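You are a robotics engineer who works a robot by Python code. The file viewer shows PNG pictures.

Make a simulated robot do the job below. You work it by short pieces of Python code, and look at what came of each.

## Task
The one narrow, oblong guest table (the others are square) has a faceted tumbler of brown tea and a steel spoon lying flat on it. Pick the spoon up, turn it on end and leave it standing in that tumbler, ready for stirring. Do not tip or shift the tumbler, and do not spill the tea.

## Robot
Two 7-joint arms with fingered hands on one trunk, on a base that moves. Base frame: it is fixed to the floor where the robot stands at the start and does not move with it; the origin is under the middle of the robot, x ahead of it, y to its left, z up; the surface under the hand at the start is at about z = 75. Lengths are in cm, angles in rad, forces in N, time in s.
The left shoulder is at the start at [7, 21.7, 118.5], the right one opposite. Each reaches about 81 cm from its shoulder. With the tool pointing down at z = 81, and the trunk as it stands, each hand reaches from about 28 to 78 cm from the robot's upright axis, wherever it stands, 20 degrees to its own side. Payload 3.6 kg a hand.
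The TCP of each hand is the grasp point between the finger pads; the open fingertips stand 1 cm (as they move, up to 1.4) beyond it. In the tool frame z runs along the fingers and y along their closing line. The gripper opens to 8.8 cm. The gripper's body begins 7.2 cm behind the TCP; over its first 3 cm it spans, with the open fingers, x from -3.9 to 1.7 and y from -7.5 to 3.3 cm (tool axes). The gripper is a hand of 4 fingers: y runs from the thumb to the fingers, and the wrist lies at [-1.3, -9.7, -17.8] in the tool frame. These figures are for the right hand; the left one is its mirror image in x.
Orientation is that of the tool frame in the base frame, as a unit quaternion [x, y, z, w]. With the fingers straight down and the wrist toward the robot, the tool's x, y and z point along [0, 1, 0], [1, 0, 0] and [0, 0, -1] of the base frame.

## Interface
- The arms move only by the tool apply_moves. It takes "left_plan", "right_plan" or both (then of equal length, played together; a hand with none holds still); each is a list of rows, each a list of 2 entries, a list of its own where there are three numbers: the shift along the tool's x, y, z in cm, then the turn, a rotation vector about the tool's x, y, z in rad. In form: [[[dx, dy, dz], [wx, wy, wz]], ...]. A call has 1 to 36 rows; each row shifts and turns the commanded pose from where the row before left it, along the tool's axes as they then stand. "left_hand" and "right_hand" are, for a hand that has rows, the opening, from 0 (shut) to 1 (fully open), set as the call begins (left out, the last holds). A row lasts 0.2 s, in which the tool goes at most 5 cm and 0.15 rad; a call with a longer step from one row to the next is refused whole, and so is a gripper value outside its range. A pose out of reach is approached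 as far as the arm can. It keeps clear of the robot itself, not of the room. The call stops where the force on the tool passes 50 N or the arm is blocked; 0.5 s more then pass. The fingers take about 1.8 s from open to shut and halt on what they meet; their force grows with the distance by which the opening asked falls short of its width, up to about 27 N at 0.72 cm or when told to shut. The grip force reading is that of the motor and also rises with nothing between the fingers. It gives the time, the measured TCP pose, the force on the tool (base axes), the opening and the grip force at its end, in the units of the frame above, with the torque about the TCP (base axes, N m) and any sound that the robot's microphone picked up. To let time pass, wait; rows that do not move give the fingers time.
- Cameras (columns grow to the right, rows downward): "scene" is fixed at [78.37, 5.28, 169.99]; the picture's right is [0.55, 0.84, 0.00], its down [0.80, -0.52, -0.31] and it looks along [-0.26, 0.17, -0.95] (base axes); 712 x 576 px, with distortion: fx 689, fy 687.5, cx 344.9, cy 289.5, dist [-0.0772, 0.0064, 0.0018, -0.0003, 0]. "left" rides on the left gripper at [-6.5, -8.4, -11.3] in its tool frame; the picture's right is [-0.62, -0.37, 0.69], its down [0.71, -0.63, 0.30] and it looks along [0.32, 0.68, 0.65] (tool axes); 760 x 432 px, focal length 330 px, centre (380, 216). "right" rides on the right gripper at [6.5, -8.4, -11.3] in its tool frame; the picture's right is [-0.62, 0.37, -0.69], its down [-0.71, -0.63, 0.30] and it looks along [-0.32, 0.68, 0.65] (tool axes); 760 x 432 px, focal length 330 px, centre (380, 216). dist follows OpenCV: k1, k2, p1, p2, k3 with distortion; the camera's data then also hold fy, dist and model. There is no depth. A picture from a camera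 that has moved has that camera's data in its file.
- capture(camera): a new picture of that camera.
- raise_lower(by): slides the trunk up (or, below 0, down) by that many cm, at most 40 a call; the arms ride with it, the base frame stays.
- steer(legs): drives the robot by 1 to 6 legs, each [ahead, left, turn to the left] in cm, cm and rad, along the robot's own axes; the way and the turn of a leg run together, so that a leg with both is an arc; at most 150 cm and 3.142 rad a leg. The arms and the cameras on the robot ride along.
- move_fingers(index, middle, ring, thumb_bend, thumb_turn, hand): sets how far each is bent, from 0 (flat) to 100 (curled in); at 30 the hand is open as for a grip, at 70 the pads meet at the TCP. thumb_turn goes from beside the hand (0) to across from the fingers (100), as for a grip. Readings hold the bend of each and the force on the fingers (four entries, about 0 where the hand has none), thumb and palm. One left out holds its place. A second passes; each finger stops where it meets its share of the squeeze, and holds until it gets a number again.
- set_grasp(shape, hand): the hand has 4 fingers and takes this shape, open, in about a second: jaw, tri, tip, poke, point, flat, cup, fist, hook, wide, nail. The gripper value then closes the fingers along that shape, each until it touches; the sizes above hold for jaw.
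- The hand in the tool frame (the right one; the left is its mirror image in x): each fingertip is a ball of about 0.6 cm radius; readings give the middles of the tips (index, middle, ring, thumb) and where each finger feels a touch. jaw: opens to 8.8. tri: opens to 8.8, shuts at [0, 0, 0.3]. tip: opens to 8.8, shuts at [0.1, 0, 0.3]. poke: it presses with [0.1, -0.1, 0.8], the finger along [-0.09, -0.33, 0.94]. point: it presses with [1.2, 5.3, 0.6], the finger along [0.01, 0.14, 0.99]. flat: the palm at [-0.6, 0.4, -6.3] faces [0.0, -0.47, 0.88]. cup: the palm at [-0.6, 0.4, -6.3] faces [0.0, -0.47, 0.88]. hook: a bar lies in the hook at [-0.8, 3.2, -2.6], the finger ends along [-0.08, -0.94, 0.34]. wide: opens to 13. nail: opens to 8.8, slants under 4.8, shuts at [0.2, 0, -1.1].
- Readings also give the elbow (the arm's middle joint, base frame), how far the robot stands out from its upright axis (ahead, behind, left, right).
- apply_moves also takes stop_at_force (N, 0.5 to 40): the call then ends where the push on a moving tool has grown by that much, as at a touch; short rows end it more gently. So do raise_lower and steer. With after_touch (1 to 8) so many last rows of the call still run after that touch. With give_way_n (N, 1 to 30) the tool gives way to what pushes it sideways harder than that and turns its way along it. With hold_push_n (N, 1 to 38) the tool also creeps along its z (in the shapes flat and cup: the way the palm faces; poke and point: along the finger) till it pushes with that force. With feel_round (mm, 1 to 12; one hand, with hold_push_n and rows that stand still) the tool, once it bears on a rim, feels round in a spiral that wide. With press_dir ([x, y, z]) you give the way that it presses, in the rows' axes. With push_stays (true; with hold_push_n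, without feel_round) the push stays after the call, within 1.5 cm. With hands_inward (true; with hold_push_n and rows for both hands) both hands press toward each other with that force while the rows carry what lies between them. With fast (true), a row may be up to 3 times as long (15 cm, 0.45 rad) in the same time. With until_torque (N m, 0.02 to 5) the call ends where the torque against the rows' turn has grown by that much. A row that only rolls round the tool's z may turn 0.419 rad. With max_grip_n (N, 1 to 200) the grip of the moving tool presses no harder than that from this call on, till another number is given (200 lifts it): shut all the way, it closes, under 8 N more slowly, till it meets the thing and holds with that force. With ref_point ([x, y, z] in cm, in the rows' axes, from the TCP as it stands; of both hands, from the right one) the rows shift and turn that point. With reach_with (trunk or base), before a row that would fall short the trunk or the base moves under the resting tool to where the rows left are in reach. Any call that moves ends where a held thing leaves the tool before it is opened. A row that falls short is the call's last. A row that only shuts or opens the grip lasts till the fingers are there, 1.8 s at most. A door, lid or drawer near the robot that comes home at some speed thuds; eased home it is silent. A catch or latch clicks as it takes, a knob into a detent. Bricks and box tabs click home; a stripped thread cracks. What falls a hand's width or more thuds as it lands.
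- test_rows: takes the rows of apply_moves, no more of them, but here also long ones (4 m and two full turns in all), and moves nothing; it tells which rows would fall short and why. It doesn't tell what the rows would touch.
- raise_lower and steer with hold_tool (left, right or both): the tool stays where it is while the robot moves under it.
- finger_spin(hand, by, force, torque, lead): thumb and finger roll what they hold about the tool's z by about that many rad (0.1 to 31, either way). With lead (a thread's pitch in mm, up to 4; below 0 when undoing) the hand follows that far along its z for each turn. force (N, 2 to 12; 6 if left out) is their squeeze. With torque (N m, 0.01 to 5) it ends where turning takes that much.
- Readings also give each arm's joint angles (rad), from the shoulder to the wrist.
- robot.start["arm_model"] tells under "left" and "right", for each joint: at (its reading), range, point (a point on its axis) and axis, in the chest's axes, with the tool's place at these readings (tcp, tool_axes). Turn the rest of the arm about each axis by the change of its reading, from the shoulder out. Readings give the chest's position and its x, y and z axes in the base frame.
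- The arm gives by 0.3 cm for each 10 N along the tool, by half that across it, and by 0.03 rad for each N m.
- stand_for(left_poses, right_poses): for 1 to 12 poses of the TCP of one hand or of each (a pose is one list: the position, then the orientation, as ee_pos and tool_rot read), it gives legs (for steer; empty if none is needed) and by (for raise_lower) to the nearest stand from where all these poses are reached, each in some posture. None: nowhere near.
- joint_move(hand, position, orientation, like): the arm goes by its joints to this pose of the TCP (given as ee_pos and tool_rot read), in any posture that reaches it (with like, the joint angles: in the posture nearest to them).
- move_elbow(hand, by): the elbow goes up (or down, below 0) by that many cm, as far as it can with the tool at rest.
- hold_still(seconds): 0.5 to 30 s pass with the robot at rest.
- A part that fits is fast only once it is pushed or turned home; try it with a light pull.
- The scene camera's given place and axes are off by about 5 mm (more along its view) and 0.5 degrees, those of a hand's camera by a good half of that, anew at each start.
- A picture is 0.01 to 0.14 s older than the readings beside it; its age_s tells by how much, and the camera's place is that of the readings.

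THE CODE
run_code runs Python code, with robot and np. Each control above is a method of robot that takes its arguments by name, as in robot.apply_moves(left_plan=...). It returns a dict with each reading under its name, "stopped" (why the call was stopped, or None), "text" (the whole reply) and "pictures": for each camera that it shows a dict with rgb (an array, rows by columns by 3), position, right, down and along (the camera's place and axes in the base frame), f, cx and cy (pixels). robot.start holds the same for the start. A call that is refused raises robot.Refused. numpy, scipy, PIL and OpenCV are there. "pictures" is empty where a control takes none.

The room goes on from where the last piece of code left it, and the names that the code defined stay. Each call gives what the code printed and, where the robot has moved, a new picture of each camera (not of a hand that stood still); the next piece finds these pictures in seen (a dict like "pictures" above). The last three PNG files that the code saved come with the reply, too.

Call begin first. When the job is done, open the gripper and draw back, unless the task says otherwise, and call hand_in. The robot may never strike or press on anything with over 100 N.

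Request:
begin()

```text
The code runs in /workdir/runs/start0.
time_s: 0.0
left_ee_pos: [44.28, 28.89, 110.7]
left_tool_rot: [0.708, 0.707, 0.0, -0.001]
left_force: [-0.5, 0.5, -0.7]
left_torque: [0.01, 0.0, 0.02]
left_gripper_width: 8.77
left_grip_force: 0.1
left_shape: jaw
left_bend: [30.0, 30.0, 30.0, 30.0, 97.0]
left_finger forces: [0.0, 0.0, 0.1, 0.1, 0.0, 0.0]
left_fingertips: [[-0.41, 4.83, 0.28], [0.92, 5.08, 0.32], [2.35, 4.96, -0.02], [0.1, -5.0, 0.08]]
left_joint angles: [0.478, 1.45, -0.099, 2.283, 1.306, -1.449, 0.724]
left_elbow: [11.01, 49.26, 116.66]
right_ee_pos: [55.98, -11.88, 108.83]
right_tool_rot: [0.706, 0.708, -0.001, -0.001]
right_force: [-0.2, -0.1, -0.1]
right_torque: [0.0, 0.01, -0.01]
right_gripper_width: 8.74
right_grip_force: 0.0
right_shape: jaw
right_bend: [30.0, 30.0, 30.0, 30.0, 97.0]
right_finger forces: [0.0, 0.0, 0.1, 0.1, 0.0, 0.0]
right_fingertips: [[0.52, 4.88, 0.24], [-0.82, 4.96, 0.32], [-2.34, 5.03, -0.02], [0.02, -5.01, 0.05]]
right_joint angles: [1.236, 0.663, -0.937, 1.843, -2.286, 1.667, -2.246]
right_elbow: [29.36, -37.17, 112.61]
trunk travel left (down, up): [-67.5, 26.5]
robot x, y, heading: [0.18, 0.07, 0.0]
stands out: [62.4, 31.6, 56.3, 44.6]
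chest position: [0.07, 0.01, 118.48]
chest axes: [[1.0, 0.0, 0.0], [0.0, 1.0, 0.0], [0.0, 0.0, 1.0]]
at 0 s; pictures: scene, right, left
```

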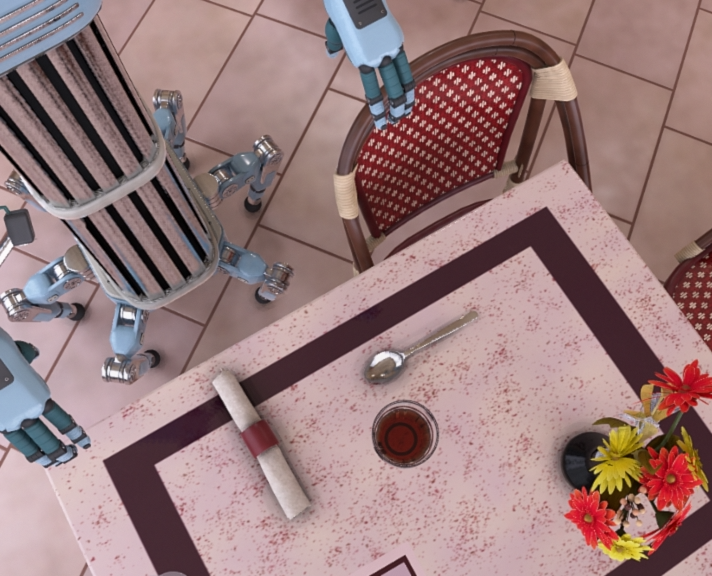

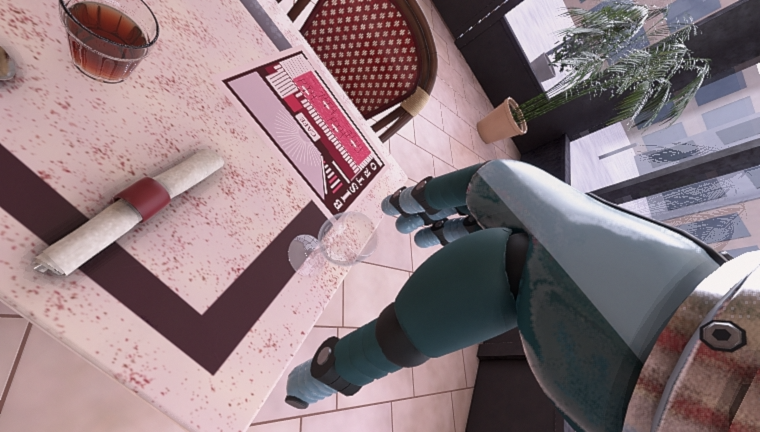

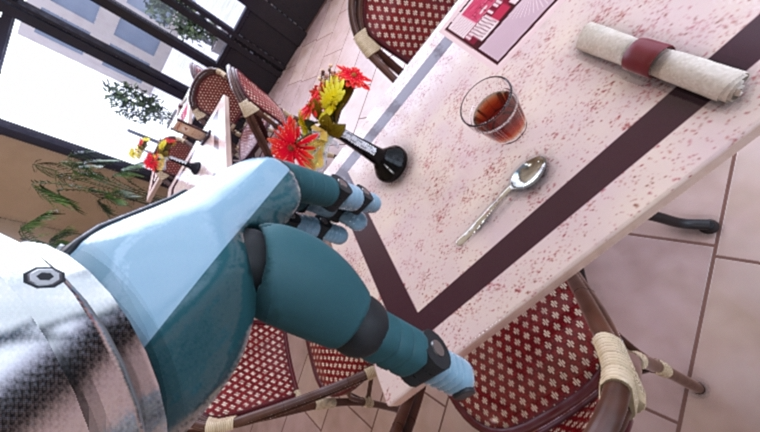

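```python
import numpy as np, cv2, os, json
from PIL import Image
from scipy.spatial.transform import Rotation as R
print(robot.start.keys())
for k,p in robot.start['pictures'].items():
    print(k, {a:(b if a!='rgb' else b.shape) for a,b in p.items()})
print(robot.start['arm_model'])
print(os.listdir('.'))
def crop(p, x0,y0,x1,y1, s, name):
    im = p['rgb'][y0:y1,x0:x1]
    im = cv2.resize(im,None,fx=s,fy=s,interpolation=cv2.INTER_CUBIC)
    Image.fromarray(im).save(name)
P0=robot.start['pictures']
crop(P0['scene'],340,290,500,480,5,'a.png')
crop(P0['left'],430,60,570,260,5,'b.png')
crop(P0['right'],0,0,200,120,5,'c.png')
```

```text
dict_keys(['stopped', 'text', 'time_s', 'left_ee_pos', 'left_tool_rot', 'left_force', 'left_torque', 'left_gripper_width', 'left_grip_force', 'left_shape', 'left_bend', 'left_finger forces', 'left_fingertips', 'left_joint angles', 'left_elbow', 'right_ee_pos', 'right_tool_rot', 'right_force', 'right_torque', 'right_gripper_width', 'right_grip_force', 'right_shape', 'right_bend', 'right_finger forces', 'right_fingertips', 'right_joint angles', 'right_elbow', 'trunk travel left (down, up)', 'robot x, y, heading', 'stands out', 'chest position', 'chest axes', 'pictures', 'arm_model'])
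scene {'position': array([ 78.37,   5.28, 169.99]), 'right': array([0.5467, 0.8373, 0.    ]), 'down': array([ 0.7958, -0.5196, -0.3111]), 'along': array([-0.2605,  0.1701, -0.9504]), 'f': 689.0, 'cx': 344.9, 'cy': 289.5, 'fy': 687.5, 'dist': array([-0.0772,  0.0064,  0.0018, -0.0003,  0.    ]), 'model': 'radial', 'age_s': 0.023, 'rgb': (576, 712, 3)}
right {'position': array([ 47.66,  -5.32, 120.17]), 'right': array([ 0.3696, -0.6203,  0.6918]), 'down': array([-0.6298, -0.7147, -0.3042]), 'along': array([ 0.6831, -0.3233, -0.6548]), 'f': 329.9, 'cx': 380.0, 'cy': 216.0, 'age_s': 0.046, 'rgb': (432, 760, 3)}
left {'position': array([ 35.85,  22.34, 122.06]), 'right': array([-0.3684, -0.6186, -0.694 ]), 'down': array([-0.6298,  0.7152, -0.3032]), 'along': array([ 0.6838,  0.3253, -0.6531]), 'f': 329.9, 'cx': 380.0, 'cy': 216.0, 'age_s': 0.022, 'rgb': (432, 760, 3)}
{'left': {'at': [0.47909, 1.45124, -0.10001, 2.28254, 1.30498, -1.44827, 0.72414], 'range': [[-1.15192, 2.96706], [-0.40143, 2.56563], [-2.56563, 2.56563], [0.03491, 2.51327], [-2.86234, 2.86234], [-2.00713, 2.00713], [-3.00197, 3.00197]], 'point': [[7.0, 14.92, 0.0], [7.0, 21.72, 0.0], [7.46, 29.98, -0.88], [11.24, 49.21, -1.85], [20.02, 44.58, 2.23], [34.67, 30.15, 9.91], [37.98, 30.15, 5.52]], 'axis': [[0.0, -1.0, 0.0], [0.8875, 0.0, 0.4609], [-0.055, -0.9929, 0.1058], [0.3667, -0.1187, -0.9227], [-0.6674, 0.6575, -0.3498], [-0.5291, -0.7491, -0.3986], [-0.6018, 0.0, 0.7987]], 'slides': [False, False, False, False, False, False, False], 'tcp': [44.36, 28.89, -7.87], 'tool_axes': [[0.0, 1.0, 0.0], [1.0, 0.0, -0.0001], [-0.0001, 0.0, -1.0]]}, 'right': {'at': [1.23499, 0.66392, -0.93707, 1.84377, -2.28568, 1.66661, -2.24572], 'range': [[-1.15192, 2.96706], [-0.40143, 2.56563], [-2.56563, 2.56563], [0.03491, 2.51327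], [-2.86234, 2.86234], [-2.00713, 2.00713], [-3.00197, 3.00197]], 'point': [[7.0, -14.92, 0.0], [7.0, -21.72, 0.0], [13.19, -26.84, -2.16], [29.55, -36.95, -6.04], [36.7, -30.15, -1.8], [46.33, -13.09, 8.09], [49.64, -13.08, 3.7]], 'axis': [[0.0, -1.0, 0.0], [-0.3295, 0.0, -0.9441], [0.7436, -0.6162, -0.2595], [-0.0789, -0.4664, 0.8811], [0.4389, 0.7773, 0.4507], [-0.6242, 0.6246, -0.4693], [0.6014, 0.0006, -0.799]], 'slides': [False, False, False, False, False, False, False], 'tcp': [56.01, -11.82, -9.7], 'tool_axes': [[-0.0007, 1.0, 0.0003], [1.0, 0.0007, -0.0006], [-0.0006, 0.0003, -1.0]]}}
['now.json', '.link', '.new', '.mark', '.shown', 'printed.txt', 'pics']
at 0 s; pictures: a.png, b.png, c.png
```

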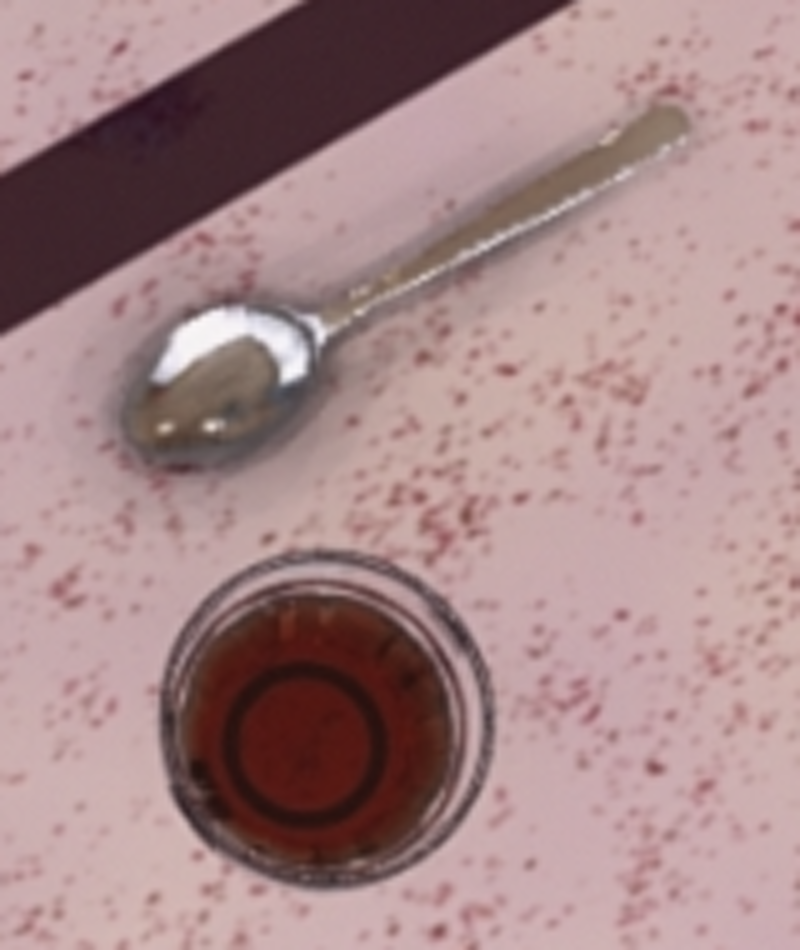

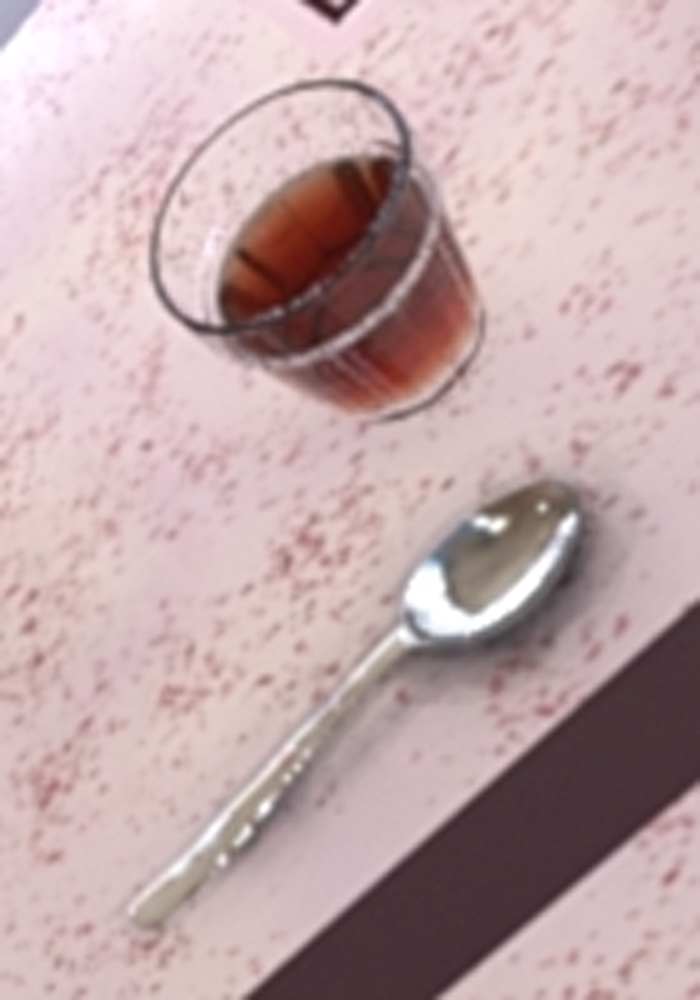

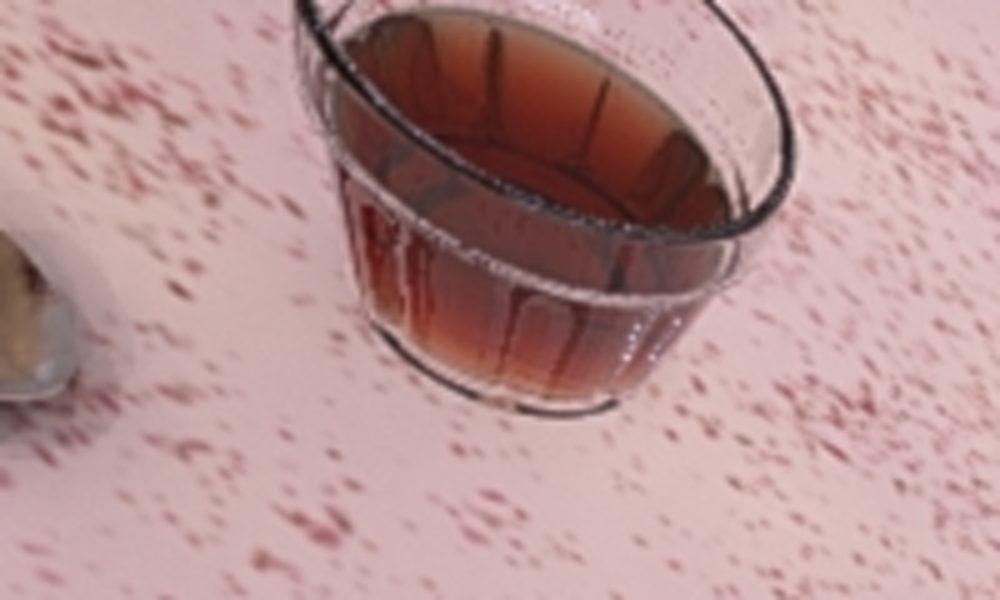

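```python
def ray(p,u,v):
    fx=p['f']; fy=p.get('fy',fx)
    if p.get('dist') is not None:
        K=np.array([[fx,0,p['cx']],[0,fy,p['cy']],[0,0,1]])
        x,y=cv2.undistortPoints(np.array([[[u,v]]],float),K,np.array(p['dist'],float))[0,0]
    else:
        x=(u-p['cx'])/fx; y=(v-p['cy'])/fy
    d=np.array(p['along'])+x*np.array(p['right'])+y*np.array(p['down'])
    return np.array(p['position'],float), d/np.linalg.norm(d)
def proj(p,X):
    X=np.atleast_2d(np.array(X,float))-np.array(p['position'])
    c=np.stack([X@p['right'],X@p['down'],X@p['along']],1)
    x=c[:,0]/c[:,2]; y=c[:,1]/c[:,2]
    if p.get('dist') is not None:
        k1,k2,p1,p2,k3=p['dist']; r2=x*x+y*y
        f=1+k1*r2+k2*r2**2+k3*r2**3
        x,y=x*f+2*p1*x*y+p2*(r2+2*x*x), y*f+p1*(r2+2*y*y)+2*p2*x*y
    return np.stack([p['cx']+p['f']*x,p['cy']+p.get('fy',p['f'])*y],1)
def onz(p,u,v,z):
    o,d=ray(p,u,v); return o+d*(z-o[2])/d[2]
def tri(*obs):
    A=np.zeros((3,3));b=np.zeros(3);rs=[]
    for p,u,v in obs:
        o,d=ray(p,u,v); M=np.eye(3)-np.outer(d,d); A+=M;b+=M@o; rs.append((o,M))
    X=np.linalg.solve(A,b)
    return X.round(2),[round(float(np.linalg.norm(M@(X-o))),2) for o,M in rs]
S,L,Rr=P0['scene'],P0['left'],P0['right']
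def cs(x,y): return (S,340+x/5-.4,290+y/5-.4)
def cl(x,y): return (L,430+x/5-.4,60+y/5-.4)
print('handle end',tri(cs(688,117),cl(137,922)))
print('neck',tri(cs(322,332),cl(405,637)))
print('tip',tri(cs(130,442),cl(565,485)))
print('rim centre',tri(cs(328,718),cl(282,207)))
print('band inner corner',tri((S,532,247),(L,418,313)))
print('band inner corner R',tri((S,156,463),(Rr,203,315)))
print('band outer corner R',tri((S,103,461),(Rr,213,375)))
print('menu corner',tri((S,405,555),(Rr,222,79),(L,497,65)))
for uv in [(566,160),(47,470),(712,350),(95,575),(580,460),(640,470)]:
    print(uv,onz(S,*uv,75).round(1))
```

```text
handle end (array([65.83, 35.82, 75.82]), [0.18, 0.18])
neck (array([65.43, 23.32, 77.19]), [0.11, 0.11])
tip (array([65.12, 17.24, 77.37]), [0.05, 0.05])
rim centre (array([74.47, 16.48, 84.23]), [0.18, 0.18])
band inner corner (array([62.  , 49.13, 74.96]), [0.17, 0.17])
band inner corner R (array([ 59.29, -12.9 ,  76.15]), [0.49, 0.49])
band outer corner R (array([ 55.08, -18.66,  75.88]), [0.25, 0.25])
menu corner (array([87.09,  8.8 , 75.82]), [0.14, 0.22, 0.08])
(566, 160) [53.3 63.  75. ]
(47, 470) [ 51.8 -25.7  75. ]
(712, 350) [88.9 61.6 75. ]
(95, 575) [ 67.3 -26.4  75. ]
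(580, 460) [90.2 35.7 75. ]
(640, 470) [95.9 41.8 75. ]
at 0 s; pictures: none, as the robot has not moved
```

```python
print('feet')
for uv in [(262,297),(252,204),(150,357),(78,311),(182,162)]:
    print(uv,onz(S,*uv,3).round(1))
print('chair')
print('wrap R',tri((S,346,195),(L,612,362)))
for z in [0,45,70,80,85]:
    print(z,[onz(S,*uv,z).round(0)[:2].tolist() for uv in [(346,195),(400,80),(500,35),(555,80),(365,265),(585,185)]])
print('chair foot',onz(L,703,388,0).round(1),'table foot',onz(L,715,226,2).round(1))
print('wine glass base',onz(Rr,308,252,75.5).round(1), tri((S,172,580),(Rr,348,238)))
print('vase',tri((S,590,460),(L,391,163)), 'flowers',tri((S,682,385),(L,293,140)),tri((S,592,517),(L,353,78)))
print('table far edge',[onz(L,*uv,75.5).round(1) for uv in [(440,25),(395,82),(345,150)]],[onz(Rr,*uv,75.5).round(1) for uv in [(275,0),(410,178),(250,425)]])
def quat(x,y,z): return R.from_matrix(np.array([x,y,z],float).T).as_quat()
Rdown=R.from_matrix(np.array([[0,1,0],[1,0,0],[0,0,-1]],float).T)
def pose(p,r): return list(map(float,p))+list(map(float,r.as_quat()))
poses=[pose([65.7,32,76.5],Rdown),pose([65.7,32,100],Rdown),pose([74.5,16.5,102],R.from_rotvec([np.pi/2,0,0])*Rdown),pose([74.5,16.5,91],R.from_rotvec([np.pi/2,0,0])*Rdown),pose([74.5,22,89],R.from_rotvec([1.1,0,0])*Rdown)]
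print(robot.stand_for(right_poses=poses))
```

```text
feet
(262, 297) [22.8 16.4  3. ]
(252, 204) [-1.1 27.6  3. ]
(150, 357) [ 20.9 -15.1   3. ]
(78, 311) [  0.1 -25.    3. ]
(182, 162) [-22.6  18.    3. ]
chair
wrap R (array([40.93, 29.69, 78.05]), [0.21, 0.21])
0 [[9.0, 51.0], [-13.0, 84.0], [-10.0, 119.0], [11.0, 123.0], [29.0, 44.0], [43.0, 108.0]]
45 [[28.0, 39.0], [11.0, 63.0], [13.0, 89.0], [29.0, 92.0], [42.0, 34.0], [52.0, 81.0]]
70 [[38.0, 32.0], [24.0, 52.0], [26.0, 72.0], [39.0, 74.0], [49.0, 28.0], [57.0, 66.0]]
80 [[42.0, 29.0], [30.0, 47.0], [31.0, 65.0], [43.0, 68.0], [52.0, 26.0], [59.0, 60.0]]
85 [[44.0, 28.0], [33.0, 45.0], [34.0, 62.0], [45.0, 64.0], [54.0, 25.0], [60.0, 57.0]]
chair foot [35.4 29.9  0. ] table foot [61.4 -2.4  2. ]
wine glass base [ 76.1 -19.5  75.5] (array([ 73.6 , -16.7 ,  88.33]), [1.86, 1.86])
vase (array([90.64, 35.88, 77.59]), [0.09, 0.09]) flowers (array([ 87.19,  40.82, 100.1 ]), [0.58, 0.58]) (array([93.17, 26.83, 94.53]), [0.01, 0.01])
table far edge [array([111.5,   6.8,  75.5]), array([112.4,  22.9,  75.5]), array([112. ,  44.6,  75.5])] [array([112.3,  17.3,  75.5]), array([111. , -29.2,  75.5]), array([ 53.2, -26.5,  75.5])]
{'stopped': None, 'text': 'legs: [[15.0, 22.5, 0.0], [0.0, 0.0, 0.262]]\nby: 0.0', 'legs': [[15.0, 22.5, 0.0], [0.0, 0.0, 0.262]], 'by': 0.0, 'pictures': {}}
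at 0 s; pictures: scene
```

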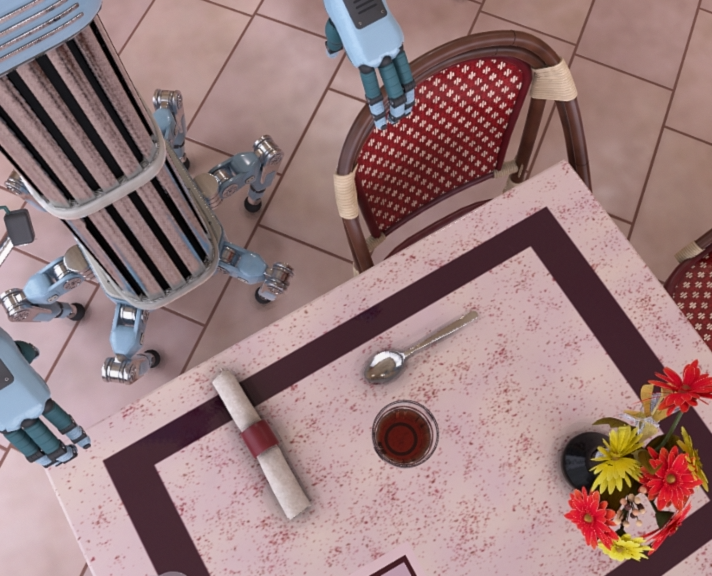

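```python
from scipy.optimize import least_squares
AM=robot.start['arm_model']['right']
q0=np.array(AM['at']); rng=np.array(AM['range']); pts=np.array(AM['point']); axs=np.array(AM['axis']); axs/=np.linalg.norm(axs,axis=1)[:,None]
tcp0=np.array(AM['tcp']); Rt0=np.array(AM['tool_axes']).T
def fk(q,full=False):
    Rm=np.eye(3); t=np.zeros(3); J=[]
    for i in range(7):
        J.append(Rm@pts[i]+t)
        Ri=R.from_rotvec(axs[i]*(q[i]-q0[i])).as_matrix()
        t=t+Rm@(pts[i]-Ri@pts[i]); Rm=Rm@Ri
    if full: return Rm@tcp0+t, Rm@Rt0, np.array(J)
    return Rm@tcp0+t, Rm@Rt0
def ik(p,Rm,qs,w=0.02):
    def f(q):
        a,b=fk(q)
        return np.r_[(a-p),30*R.from_matrix(b@Rm.T).as_rotvec(),w*10*(q-qs)]
    s=least_squares(f,np.clip(qs,rng[:,0]+.06,rng[:,1]-.06),bounds=(rng[:,0]+.05,rng[:,1]-.05),max_nfev=40)
    return s.x,np.linalg.norm(s.fun[:6])
def tochest(p,r,st):
    Rz=R.from_rotvec([0,0,st[2]]).as_matrix()
    return Rz.T@(np.array(p)-[st[0],st[1],st[3]]), Rz.T@r.as_matrix()
def rx(a): return R.from_rotvec([a,0,0])
def rz(a): return R.from_rotvec([0,0,a])
path=[([60,10,105],Rdown),([65.7,32,95],Rdown),([65.7,32,77],Rdown),([65.7,30,100],Rdown),([68,24,102],rx(.5)*Rdown),([70,20,102],rx(1.0)*Rdown),([74.5,16.5,102],rx(1.5)*Rdown),([74.5,16.5,91],rx(1.5)*Rdown),([74.5,22,89],rx(1.1)*Rdown)]
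for st in [(18,-2,.6,110),(20,-3,.8,110),(0,20,.4,105),(8,10,.6,105),(12,6,.6,108)]:
    q=q0.copy(); print(st)
    for p,r in path:
        a,b=tochest(p,r,st); q,e=ik(a,b,q)
        J=fk(q,True)[2]; Rz=rz(st[2]).as_matrix()
        print('  ',q.round(2),round(e,2),'elbow',(Rz@J[3]+[st[0],st[1],st[3]]).round(0))
```

```text
(18, -2, 0.6, 110)
   [ 1.93  0.85 -1.47  2.26 -1.77  1.96 -1.26] 0.01 elbow [ 62. -21. 117.]
   [ 1.72  0.15 -1.68  1.33 -2.04  1.65 -1.38] 0.0 elbow [ 60.  -1. 114.]
   [ 1.44  0.07 -1.87  1.19 -2.23  1.4  -1.24] 0.0 elbow [ 58.   0. 105.]
   [ 1.79  0.22 -1.62  1.41 -2.    1.73 -1.42] 0.0 elbow [ 60.  -3. 116.]
   [ 1.71  0.75 -1.51  1.97 -2.18  1.43 -1.13] 0.0 elbow [ 64. -17. 113.]
   [ 1.5   1.15 -1.48  2.24 -2.55  0.95 -0.77] 0.0 elbow [ 61. -28. 109.]
   [ 0.15  0.82 -0.21  2.18 -2.81  0.53 -1.07] 0.01 elbow [ 52. -29.  91.]
   [-0.05  0.59 -0.19  2.   -2.81  0.28 -1.37] 0.0 elbow [ 46. -27.  87.]
   [ 0.15  0.23 -0.16  1.94 -2.81  0.84 -1.9 ] 0.72 elbow [ 45. -17.  84.]
(20, -3, 0.8, 110)
   [ 2.21  1.06 -1.7   2.41 -1.61  1.96 -1.12] 0.01 elbow [ 66. -19. 119.]
   [ 1.88  0.39 -1.86  1.57 -1.89  1.64 -1.2 ] 0.0 elbow [ 64.  -0. 117.]
   [ 1.57  0.3  -2.03  1.45 -2.11  1.41 -1.02] 0.0 elbow [ 64.   2. 109.]
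   [ 1.95  0.47 -1.79  1.64 -1.85  1.73 -1.25] 0.0 elbow [ 65.  -2. 119.]
   [ 1.95  1.01 -1.74  2.17 -2.11  1.44 -0.98] 0.0 elbow [ 67. -17. 116.]
   [ 1.83  1.46 -1.81  2.44 -2.58  1.   -0.66] 0.0 elbow [ 64. -28. 111.]
   [ 2.44  1.99 -2.52  2.39 -2.81  0.45 -0.69] 3.7 elbow [ 56. -34. 101.]
   [ 2.23  2.06 -2.52  2.3  -2.81  0.22 -0.8 ] 8.69 elbow [ 53. -36. 101.]
   [-0.06  0.    0.17  2.14 -2.81  0.92 -2.15] 1.03 elbow [ 42. -13.  82.]
(0, 20, 0.4, 105)
   [ 1.3   1.1  -0.7   1.89 -2.1   1.86 -2.27] 0.0 elbow [ 37. -14. 103.]
   [ 1.37  0.46 -1.03  1.36 -2.46  1.67 -2.09] 0.0 elbow [ 43.   4. 101.]
   [ 1.09  0.48 -1.16  1.34 -2.62  1.37 -1.94] 0.0 elbow [41.  2. 94.]
   [ 1.45  0.48 -0.99  1.37 -2.41  1.75 -2.15] 0.0 elbow [ 43.   3. 103.]
   [ 1.19  0.78 -0.66  1.58 -2.18  1.43 -2.08] 0.0 elbow [41. -6. 99.]
   [ 0.79  0.88 -0.29  1.62 -1.91  1.04 -2.11] 0.0 elbow [ 37. -11.  94.]
   [ 0.63  0.66  0.02  1.37 -1.58  0.85 -2.45] 0.0 elbow [36. -7. 89.]
   [ 0.49  0.53  0.1   1.26 -1.48  0.83 -2.77] 0.0 elbow [33. -5. 85.]
   [ 0.61  0.57 -0.14  1.34 -1.95  0.86 -2.49] 0.0 elbow [35. -5. 87.]
(8, 10, 0.6, 105)
   [ 1.67  1.29 -1.07  2.2  -1.87  1.96 -1.83] 0.01 elbow [ 49. -20. 107.]
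   [ 1.58  0.59 -1.36  1.58 -2.22  1.76 -1.69] 0.0 elbow [ 54.  -1. 106.]
   [ 1.31  0.59 -1.52  1.55 -2.44  1.49 -1.51] 0.0 elbow [53. -1. 99.]
   [ 1.65  0.63 -1.3   1.6  -2.17  1.83 -1.75] 0.0 elbow [ 54.  -2. 108.]
   [ 1.5   1.11 -1.13  1.94 -2.05  1.39 -1.59] 0.0 elbow [ 52. -15. 105.]
   [ 1.37  1.5  -1.2   2.08 -1.99  0.69 -1.4 ] 0.0 elbow [ 45. -24. 105.]
   [ 1.11  1.6  -1.21  1.93 -1.22 -0.04 -1.99] 0.08 elbow [ 44. -26. 105.]
   [ 0.97  1.5  -1.36  1.83 -1.61 -0.31 -1.71] 0.01 elbow [ 45. -24. 103.]
   [ 0.87  1.34 -1.05  1.85 -2.43  0.33 -1.15] 0.01 elbow [ 47. -21. 100.]
(12, 6, 0.6, 108)
   [ 1.77  1.19 -1.24  2.3  -1.85  1.96 -1.6 ] 0.01 elbow [ 54. -21. 111.]
   [ 1.62  0.47 -1.5   1.56 -2.17  1.72 -1.53] 0.0 elbow [ 57.  -1. 110.]
   [ 1.36  0.43 -1.68  1.47 -2.4   1.46 -1.36] 0.0 elbow [ 56.  -1. 102.]
   [ 1.69  0.52 -1.44  1.6  -2.12  1.8  -1.58] 0.0 elbow [ 57.  -3. 111.]
   [ 1.57  1.03 -1.29  2.02 -2.13  1.39 -1.39] 0.0 elbow [ 56. -17. 109.]
   [ 1.42  1.43 -1.33  2.2  -2.27  0.74 -1.1 ] 0.0 elbow [ 51. -27. 108.]
   [-0.04  1.19  0.03  2.07 -2.45  0.26 -1.08] 0.01 elbow [ 47. -28.  98.]
   [-0.1   0.99 -0.11  1.92 -2.59  0.07 -1.21] 0.0 elbow [ 44. -26.  92.]
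   [ 0.28  0.96 -0.38  1.93 -2.57  0.58 -1.41] 0.0 elbow [ 48. -22.  93.]
at 0 s; pictures: none, as the robot has not moved
```

```python
def show(r,keys=('stopped','time_s','right_ee_pos','right_tool_rot','right_force','right_torque','right_gripper_width','right_grip_force','right_finger forces','right_joint angles','right_elbow')):
    global last
    last=r
    for k in keys:
        if k in r: print(k,':',r[k])
r=robot.steer(legs=[[0,0,0.55],[10.5,7.6,0]])
print(r['text']); last=r
```

```text
time_s: 6.2
left_ee_pos: [27.64, 59.39, 110.64]
left_tool_rot: [0.489, 0.872, 0.001, -0.001]
left_force: [0.4, 0.5, 0.0]
left_torque: [0.02, 0.01, -0.02]
left_gripper_width: 8.77
left_grip_force: 0.1
left_shape: jaw
left_bend: [30.0, 30.0, 30.0, 30.0, 97.0]
left_finger forces: [0.0, 0.0, 0.1, 0.0, 0.0, 0.1]
left_fingertips: [[-0.41, 4.83, 0.28], [0.92, 5.08, 0.32], [2.35, 4.96, -0.02], [0.1, -5.0, 0.08]]
left_joint angles: [0.482, 1.45, -0.101, 2.283, 1.306, -1.45, 0.724]
left_elbow: [-10.94, 59.3, 116.52]
right_ee_pos: [58.73, 30.96, 108.91]
right_tool_rot: [0.488, 0.873, 0.001, -0.001]
right_force: [0.4, -0.1, 0.1]
right_torque: [0.01, 0.01, 0.01]
right_gripper_width: 8.74
right_grip_force: 0.0
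right_shape: jaw
right_bend: [30.0, 30.0, 30.0, 30.0, 97.0]
right_finger forces: [0.0, 0.0, 0.1, 0.0, 0.1, 0.0]
right_fingertips: [[0.52, 4.88, 0.24], [-0.82, 4.96, 0.32], [-2.34, 5.03, -0.02], [0.02, -5.01, 0.05]]
right_joint angles: [1.236, 0.665, -0.937, 1.845, -2.285, 1.667, -2.246]
right_elbow: [49.37, -4.22, 112.73]
trunk travel left (down, up): [-67.5, 26.5]
robot x, y, heading: [4.75, 11.9, 0.547]
stands out: [62.4, 31.8, 56.2, 44.7]
chest position: [4.93, 11.69, 118.47]
chest axes: [[0.8523, 0.523, 0.0003], [-0.523, 0.8523, 0.001], [0.0002, -0.001, 1.0]]
at 6 s; pictures: scene, right, left
```

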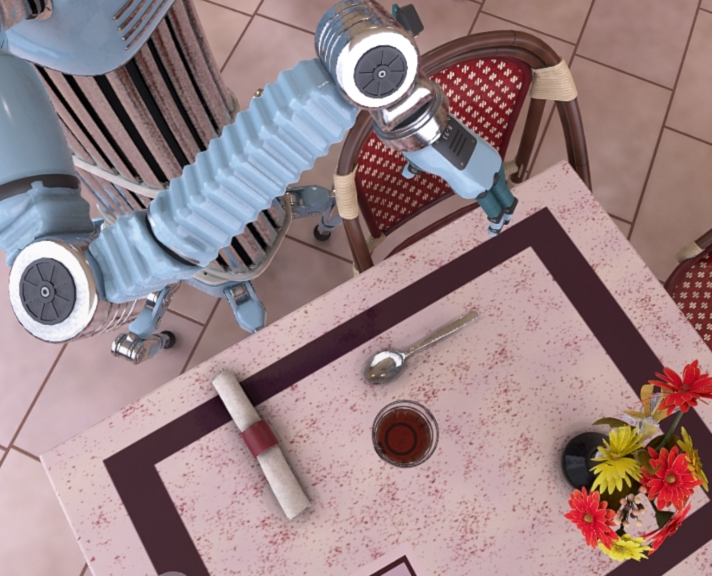

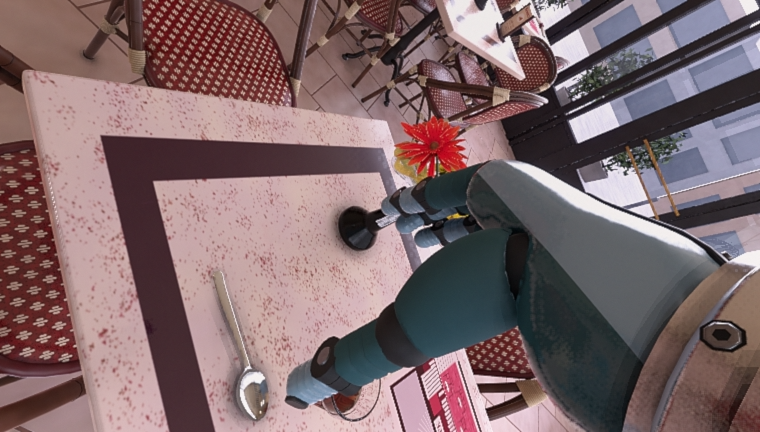

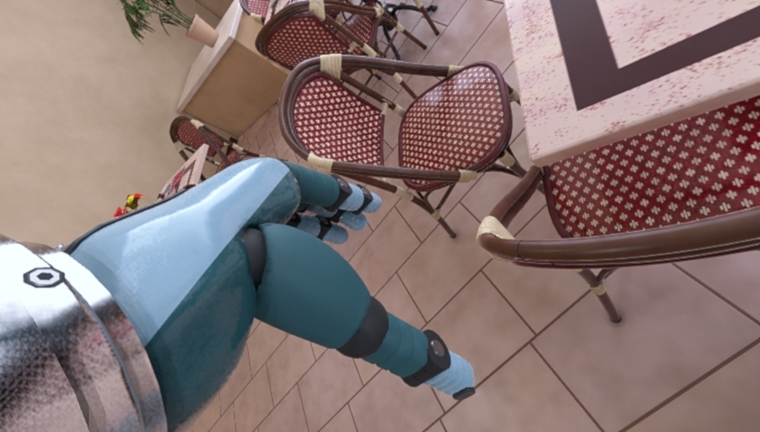

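```python
def cur():
    return np.array(last['right_ee_pos'],float), R.from_quat(last['right_tool_rot'])
def rows_to(wps,start=None,step=2.5,ang=0.1,ref=None):
    p,r=start if start is not None else cur()
    ref=np.zeros(3) if ref is None else np.array(ref,float)
    rows=[]
    for P,Q in wps:
        P=np.array(P,float); rv=(r.inv()*Q).as_rotvec()
        n=int(max(1,np.ceil(max(np.linalg.norm(P-p)/step,np.linalg.norm(rv)/ang))))
        a0=p+r.apply(ref); a1=P+Q.apply(ref); r0=r
        for i in range(1,n+1):
            rn=r0*R.from_rotvec(rv*i/n); pn=a0+(a1-a0)*i/n-rn.apply(ref)
            rows.append([r.inv().apply(pn-p).tolist(),(rv/n).tolist()]); p,r=pn,rn
    return rows
def go(wps,step=2.5,ang=0.1,ref=None,start=None,**kw):
    rows=rows_to(wps,start,step,ang,ref)
    r=robot.apply_moves(right_plan=rows,**kw); show(r); return r
views=[]
r=robot.raise_lower(by=-11); show(r)
print(robot.test_rows(right_plan=rows_to([([65.7,30,92],Rdown),([65.7,32,77],Rdown)]))['text'])
r=go([([65.7,28,92],Rdown)])
views.append(r['pictures']['right'])
```

```text
stopped : None
time_s : 8.2
right_ee_pos : [58.83, 31.06, 97.92]
right_tool_rot : [0.488, 0.873, 0.0, 0.0]
right_force : [-0.3, 0.1, -0.6]
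right_torque : [0.03, -0.02, 0.02]
right_gripper_width : 8.74
right_grip_force : 0.0
right_finger forces : [0.0, 0.0, 0.0, 0.0, 0.0, 0.0]
right_joint angles : [1.243, 0.667, -0.939, 1.843, -2.279, 1.667, -2.246]
right_elbow : [49.37, -4.22, 101.58]
every row is in reach
right fingertips at the last pose, as now bent (base frame): [[70.6, 32.5, 76.7], [70.7, 31.1, 76.6], [70.7, 29.7, 76.9], [60.7, 32.0, 76.8]]
stopped : None
time_s : 9.9
right_ee_pos : [65.58, 27.91, 91.83]
right_tool_rot : [0.707, 0.708, 0.0, -0.003]
right_force : [-0.5, 0.5, -0.1]
right_torque : [0.02, -0.02, 0.05]
right_gripper_width : 8.74
right_grip_force : 0.1
right_finger forces : [0.0, 0.0, 0.1, 0.1, 0.0, 0.0]
right_joint angles : [1.241, 0.661, -1.089, 1.655, -2.459, 1.723, -1.841]
right_elbow : [49.32, -3.96, 101.09]
Traceback (most recent call last):
  File "code6", line 23, in <module>
    views.append(r['pictures']['right'])
                 ~~~~~~~~~~~~~^^^^^^^^^
KeyError: 'right'
at 10 s; pictures: scene, right, left
```

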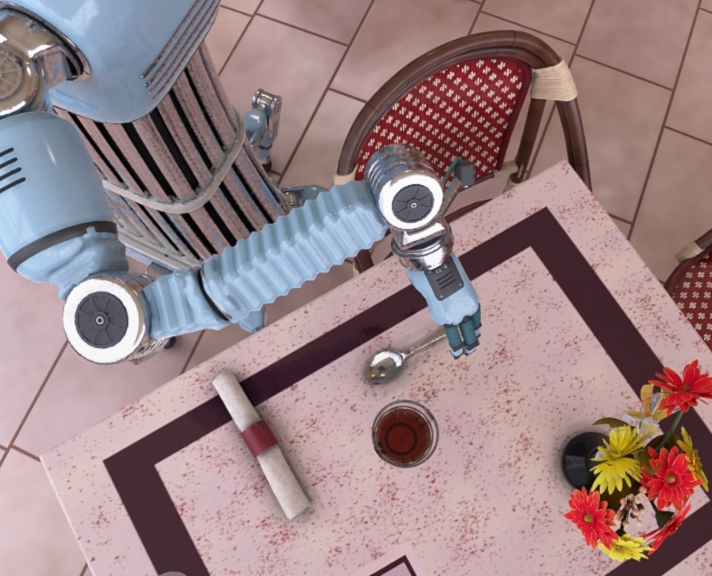

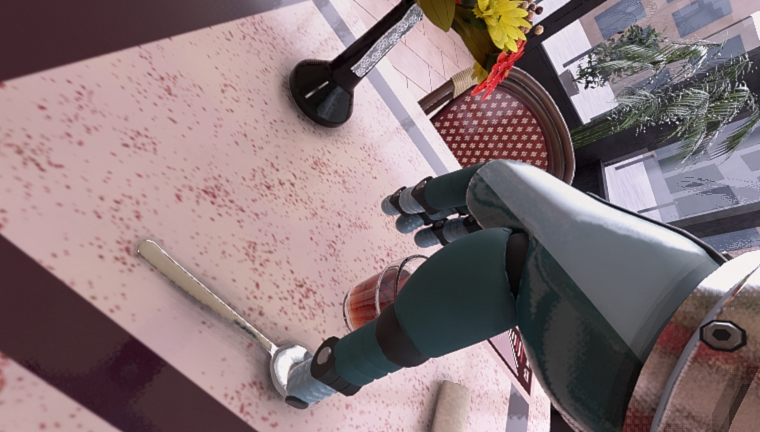

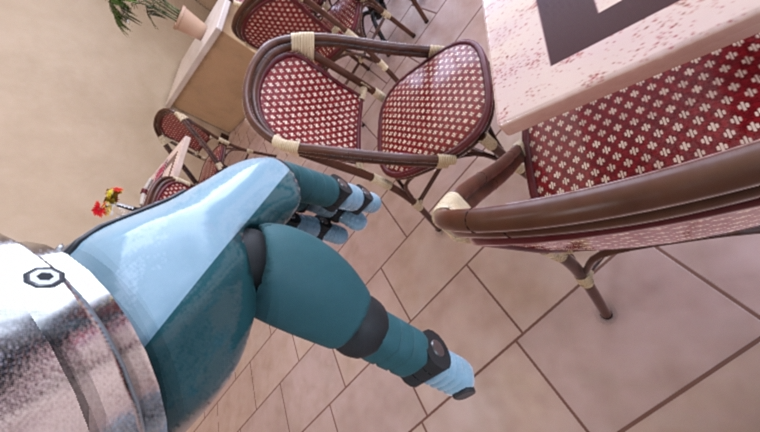

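```python
views=[seen['right']]
def cap(c='right'):
    return robot.capture(camera=c)['pictures'][c]
r=go([([66,14,96],Rdown)]); views.append(cap())
r=go([([74,12,96],Rdown)]); views.append(cap())
r=go([([66,22,94],Rdown),([58,24,84],Rdown)]); views.append(cap())
for i in (1,2): Image.fromarray(views[i]['rgb']).save(f'v{i}.png')
for v in views: print(v['position'])
```

```text
stopped : None
time_s : 11.6
right_ee_pos : [66.24, 14.05, 96.1]
right_tool_rot : [0.707, 0.707, 0.0, 0.002]
right_force : [0.1, -0.5, -0.1]
right_torque : [-0.01, 0.03, 0.01]
right_gripper_width : 8.74
right_grip_force : 0.0
right_finger forces : [0.2, 0.0, 0.1, 0.0, 0.0, 0.0]
right_joint angles : [1.185, 1.124, -0.939, 1.967, -2.25, 1.689, -1.95]
right_elbow : [46.32, -16.43, 103.94]
stopped : None
time_s : 12.9
right_ee_pos : [73.96, 11.94, 96.05]
right_tool_rot : [0.708, 0.706, 0.0, 0.001]
right_force : [0.2, 0.4, 0.6]
right_torque : [0.01, -0.03, -0.02]
right_gripper_width : 8.74
right_grip_force : 0.1
right_finger forces : [0.0, 0.1, 0.0, 0.0, 0.1, 0.1]
right_joint angles : [1.223, 1.068, -0.946, 1.672, -2.272, 1.56, -2.154]
right_elbow : [47.1, -14.93, 103.49]
stopped : None
time_s : 15.9
right_ee_pos : [57.77, 23.73, 83.96]
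right_tool_rot : [0.708, 0.706, 0.0, 0.002]
right_force : [-0.7, -0.9, 0.0]
right_torque : [0.01, 0.01, 0.02]
right_gripper_width : 8.74
right_grip_force : 0.0
right_finger forces : [0.0, 0.1, 0.0, 0.0, 0.0, 0.0]
right_joint angles : [1.051, 0.843, -1.182, 2.026, -2.536, 1.724, -1.592]
right_elbow : [47.68, -9.72, 98.36]
[ 57.52  34.42 103.32]
[ 57.91  20.5  107.55]
[ 65.62  18.52 107.47]
[49.4  30.36 95.22]
at 16 s; pictures: scene, right, v1.png, v2.png
```

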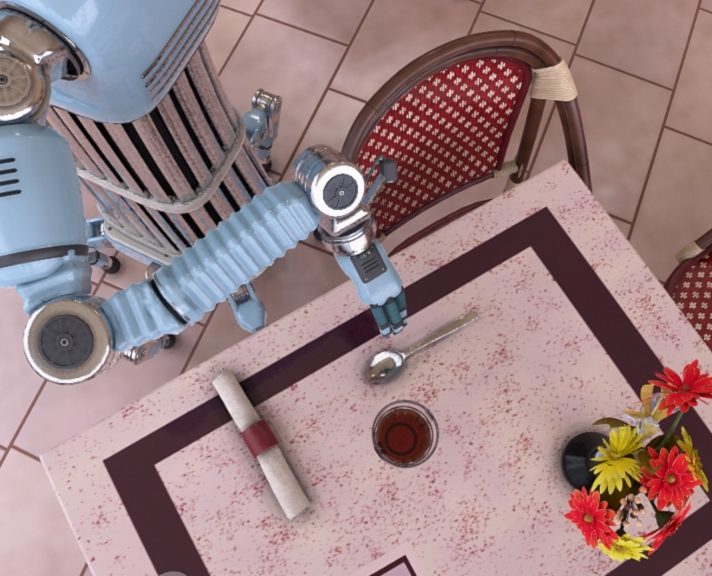

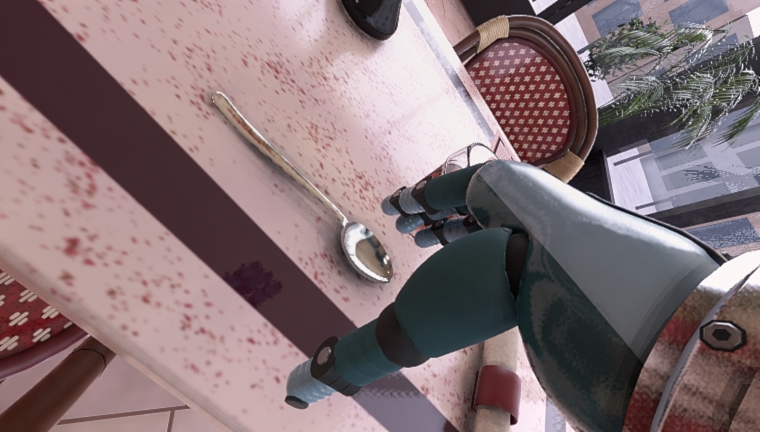

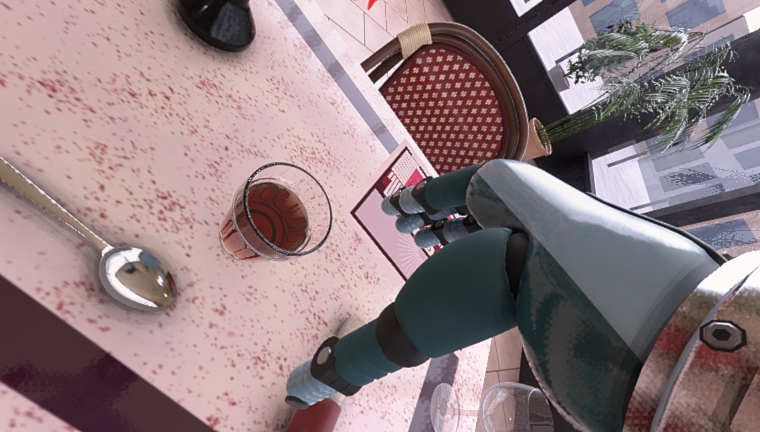

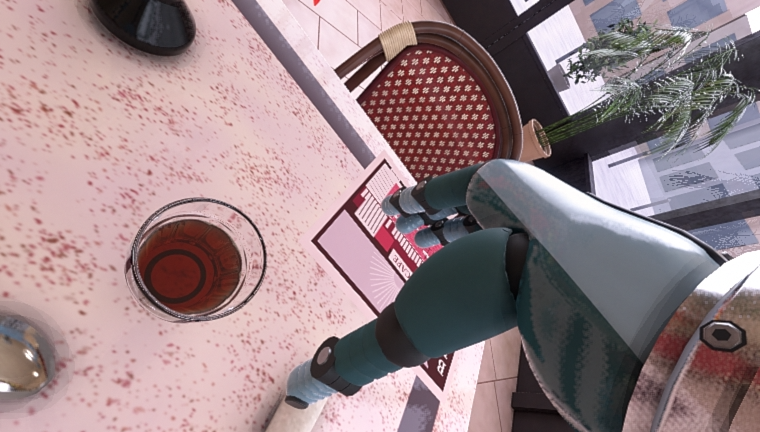

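```python
crop(views[0],120,220,320,410,5,'a.png')
crop(views[3],200,80,400,290,5,'b.png')
a=cv2.resize(views[1]['rgb'][150:280,205:345],None,fx=5,fy=5,interpolation=cv2.INTER_CUBIC)
b=cv2.resize(views[2]['rgb'][195:325,120:275],None,fx=5,fy=5,interpolation=cv2.INTER_CUBIC)
Image.fromarray(np.hstack([a,b])).save('c.png')
```

```text
at 16 s; pictures: a.png, b.png, c.png
```

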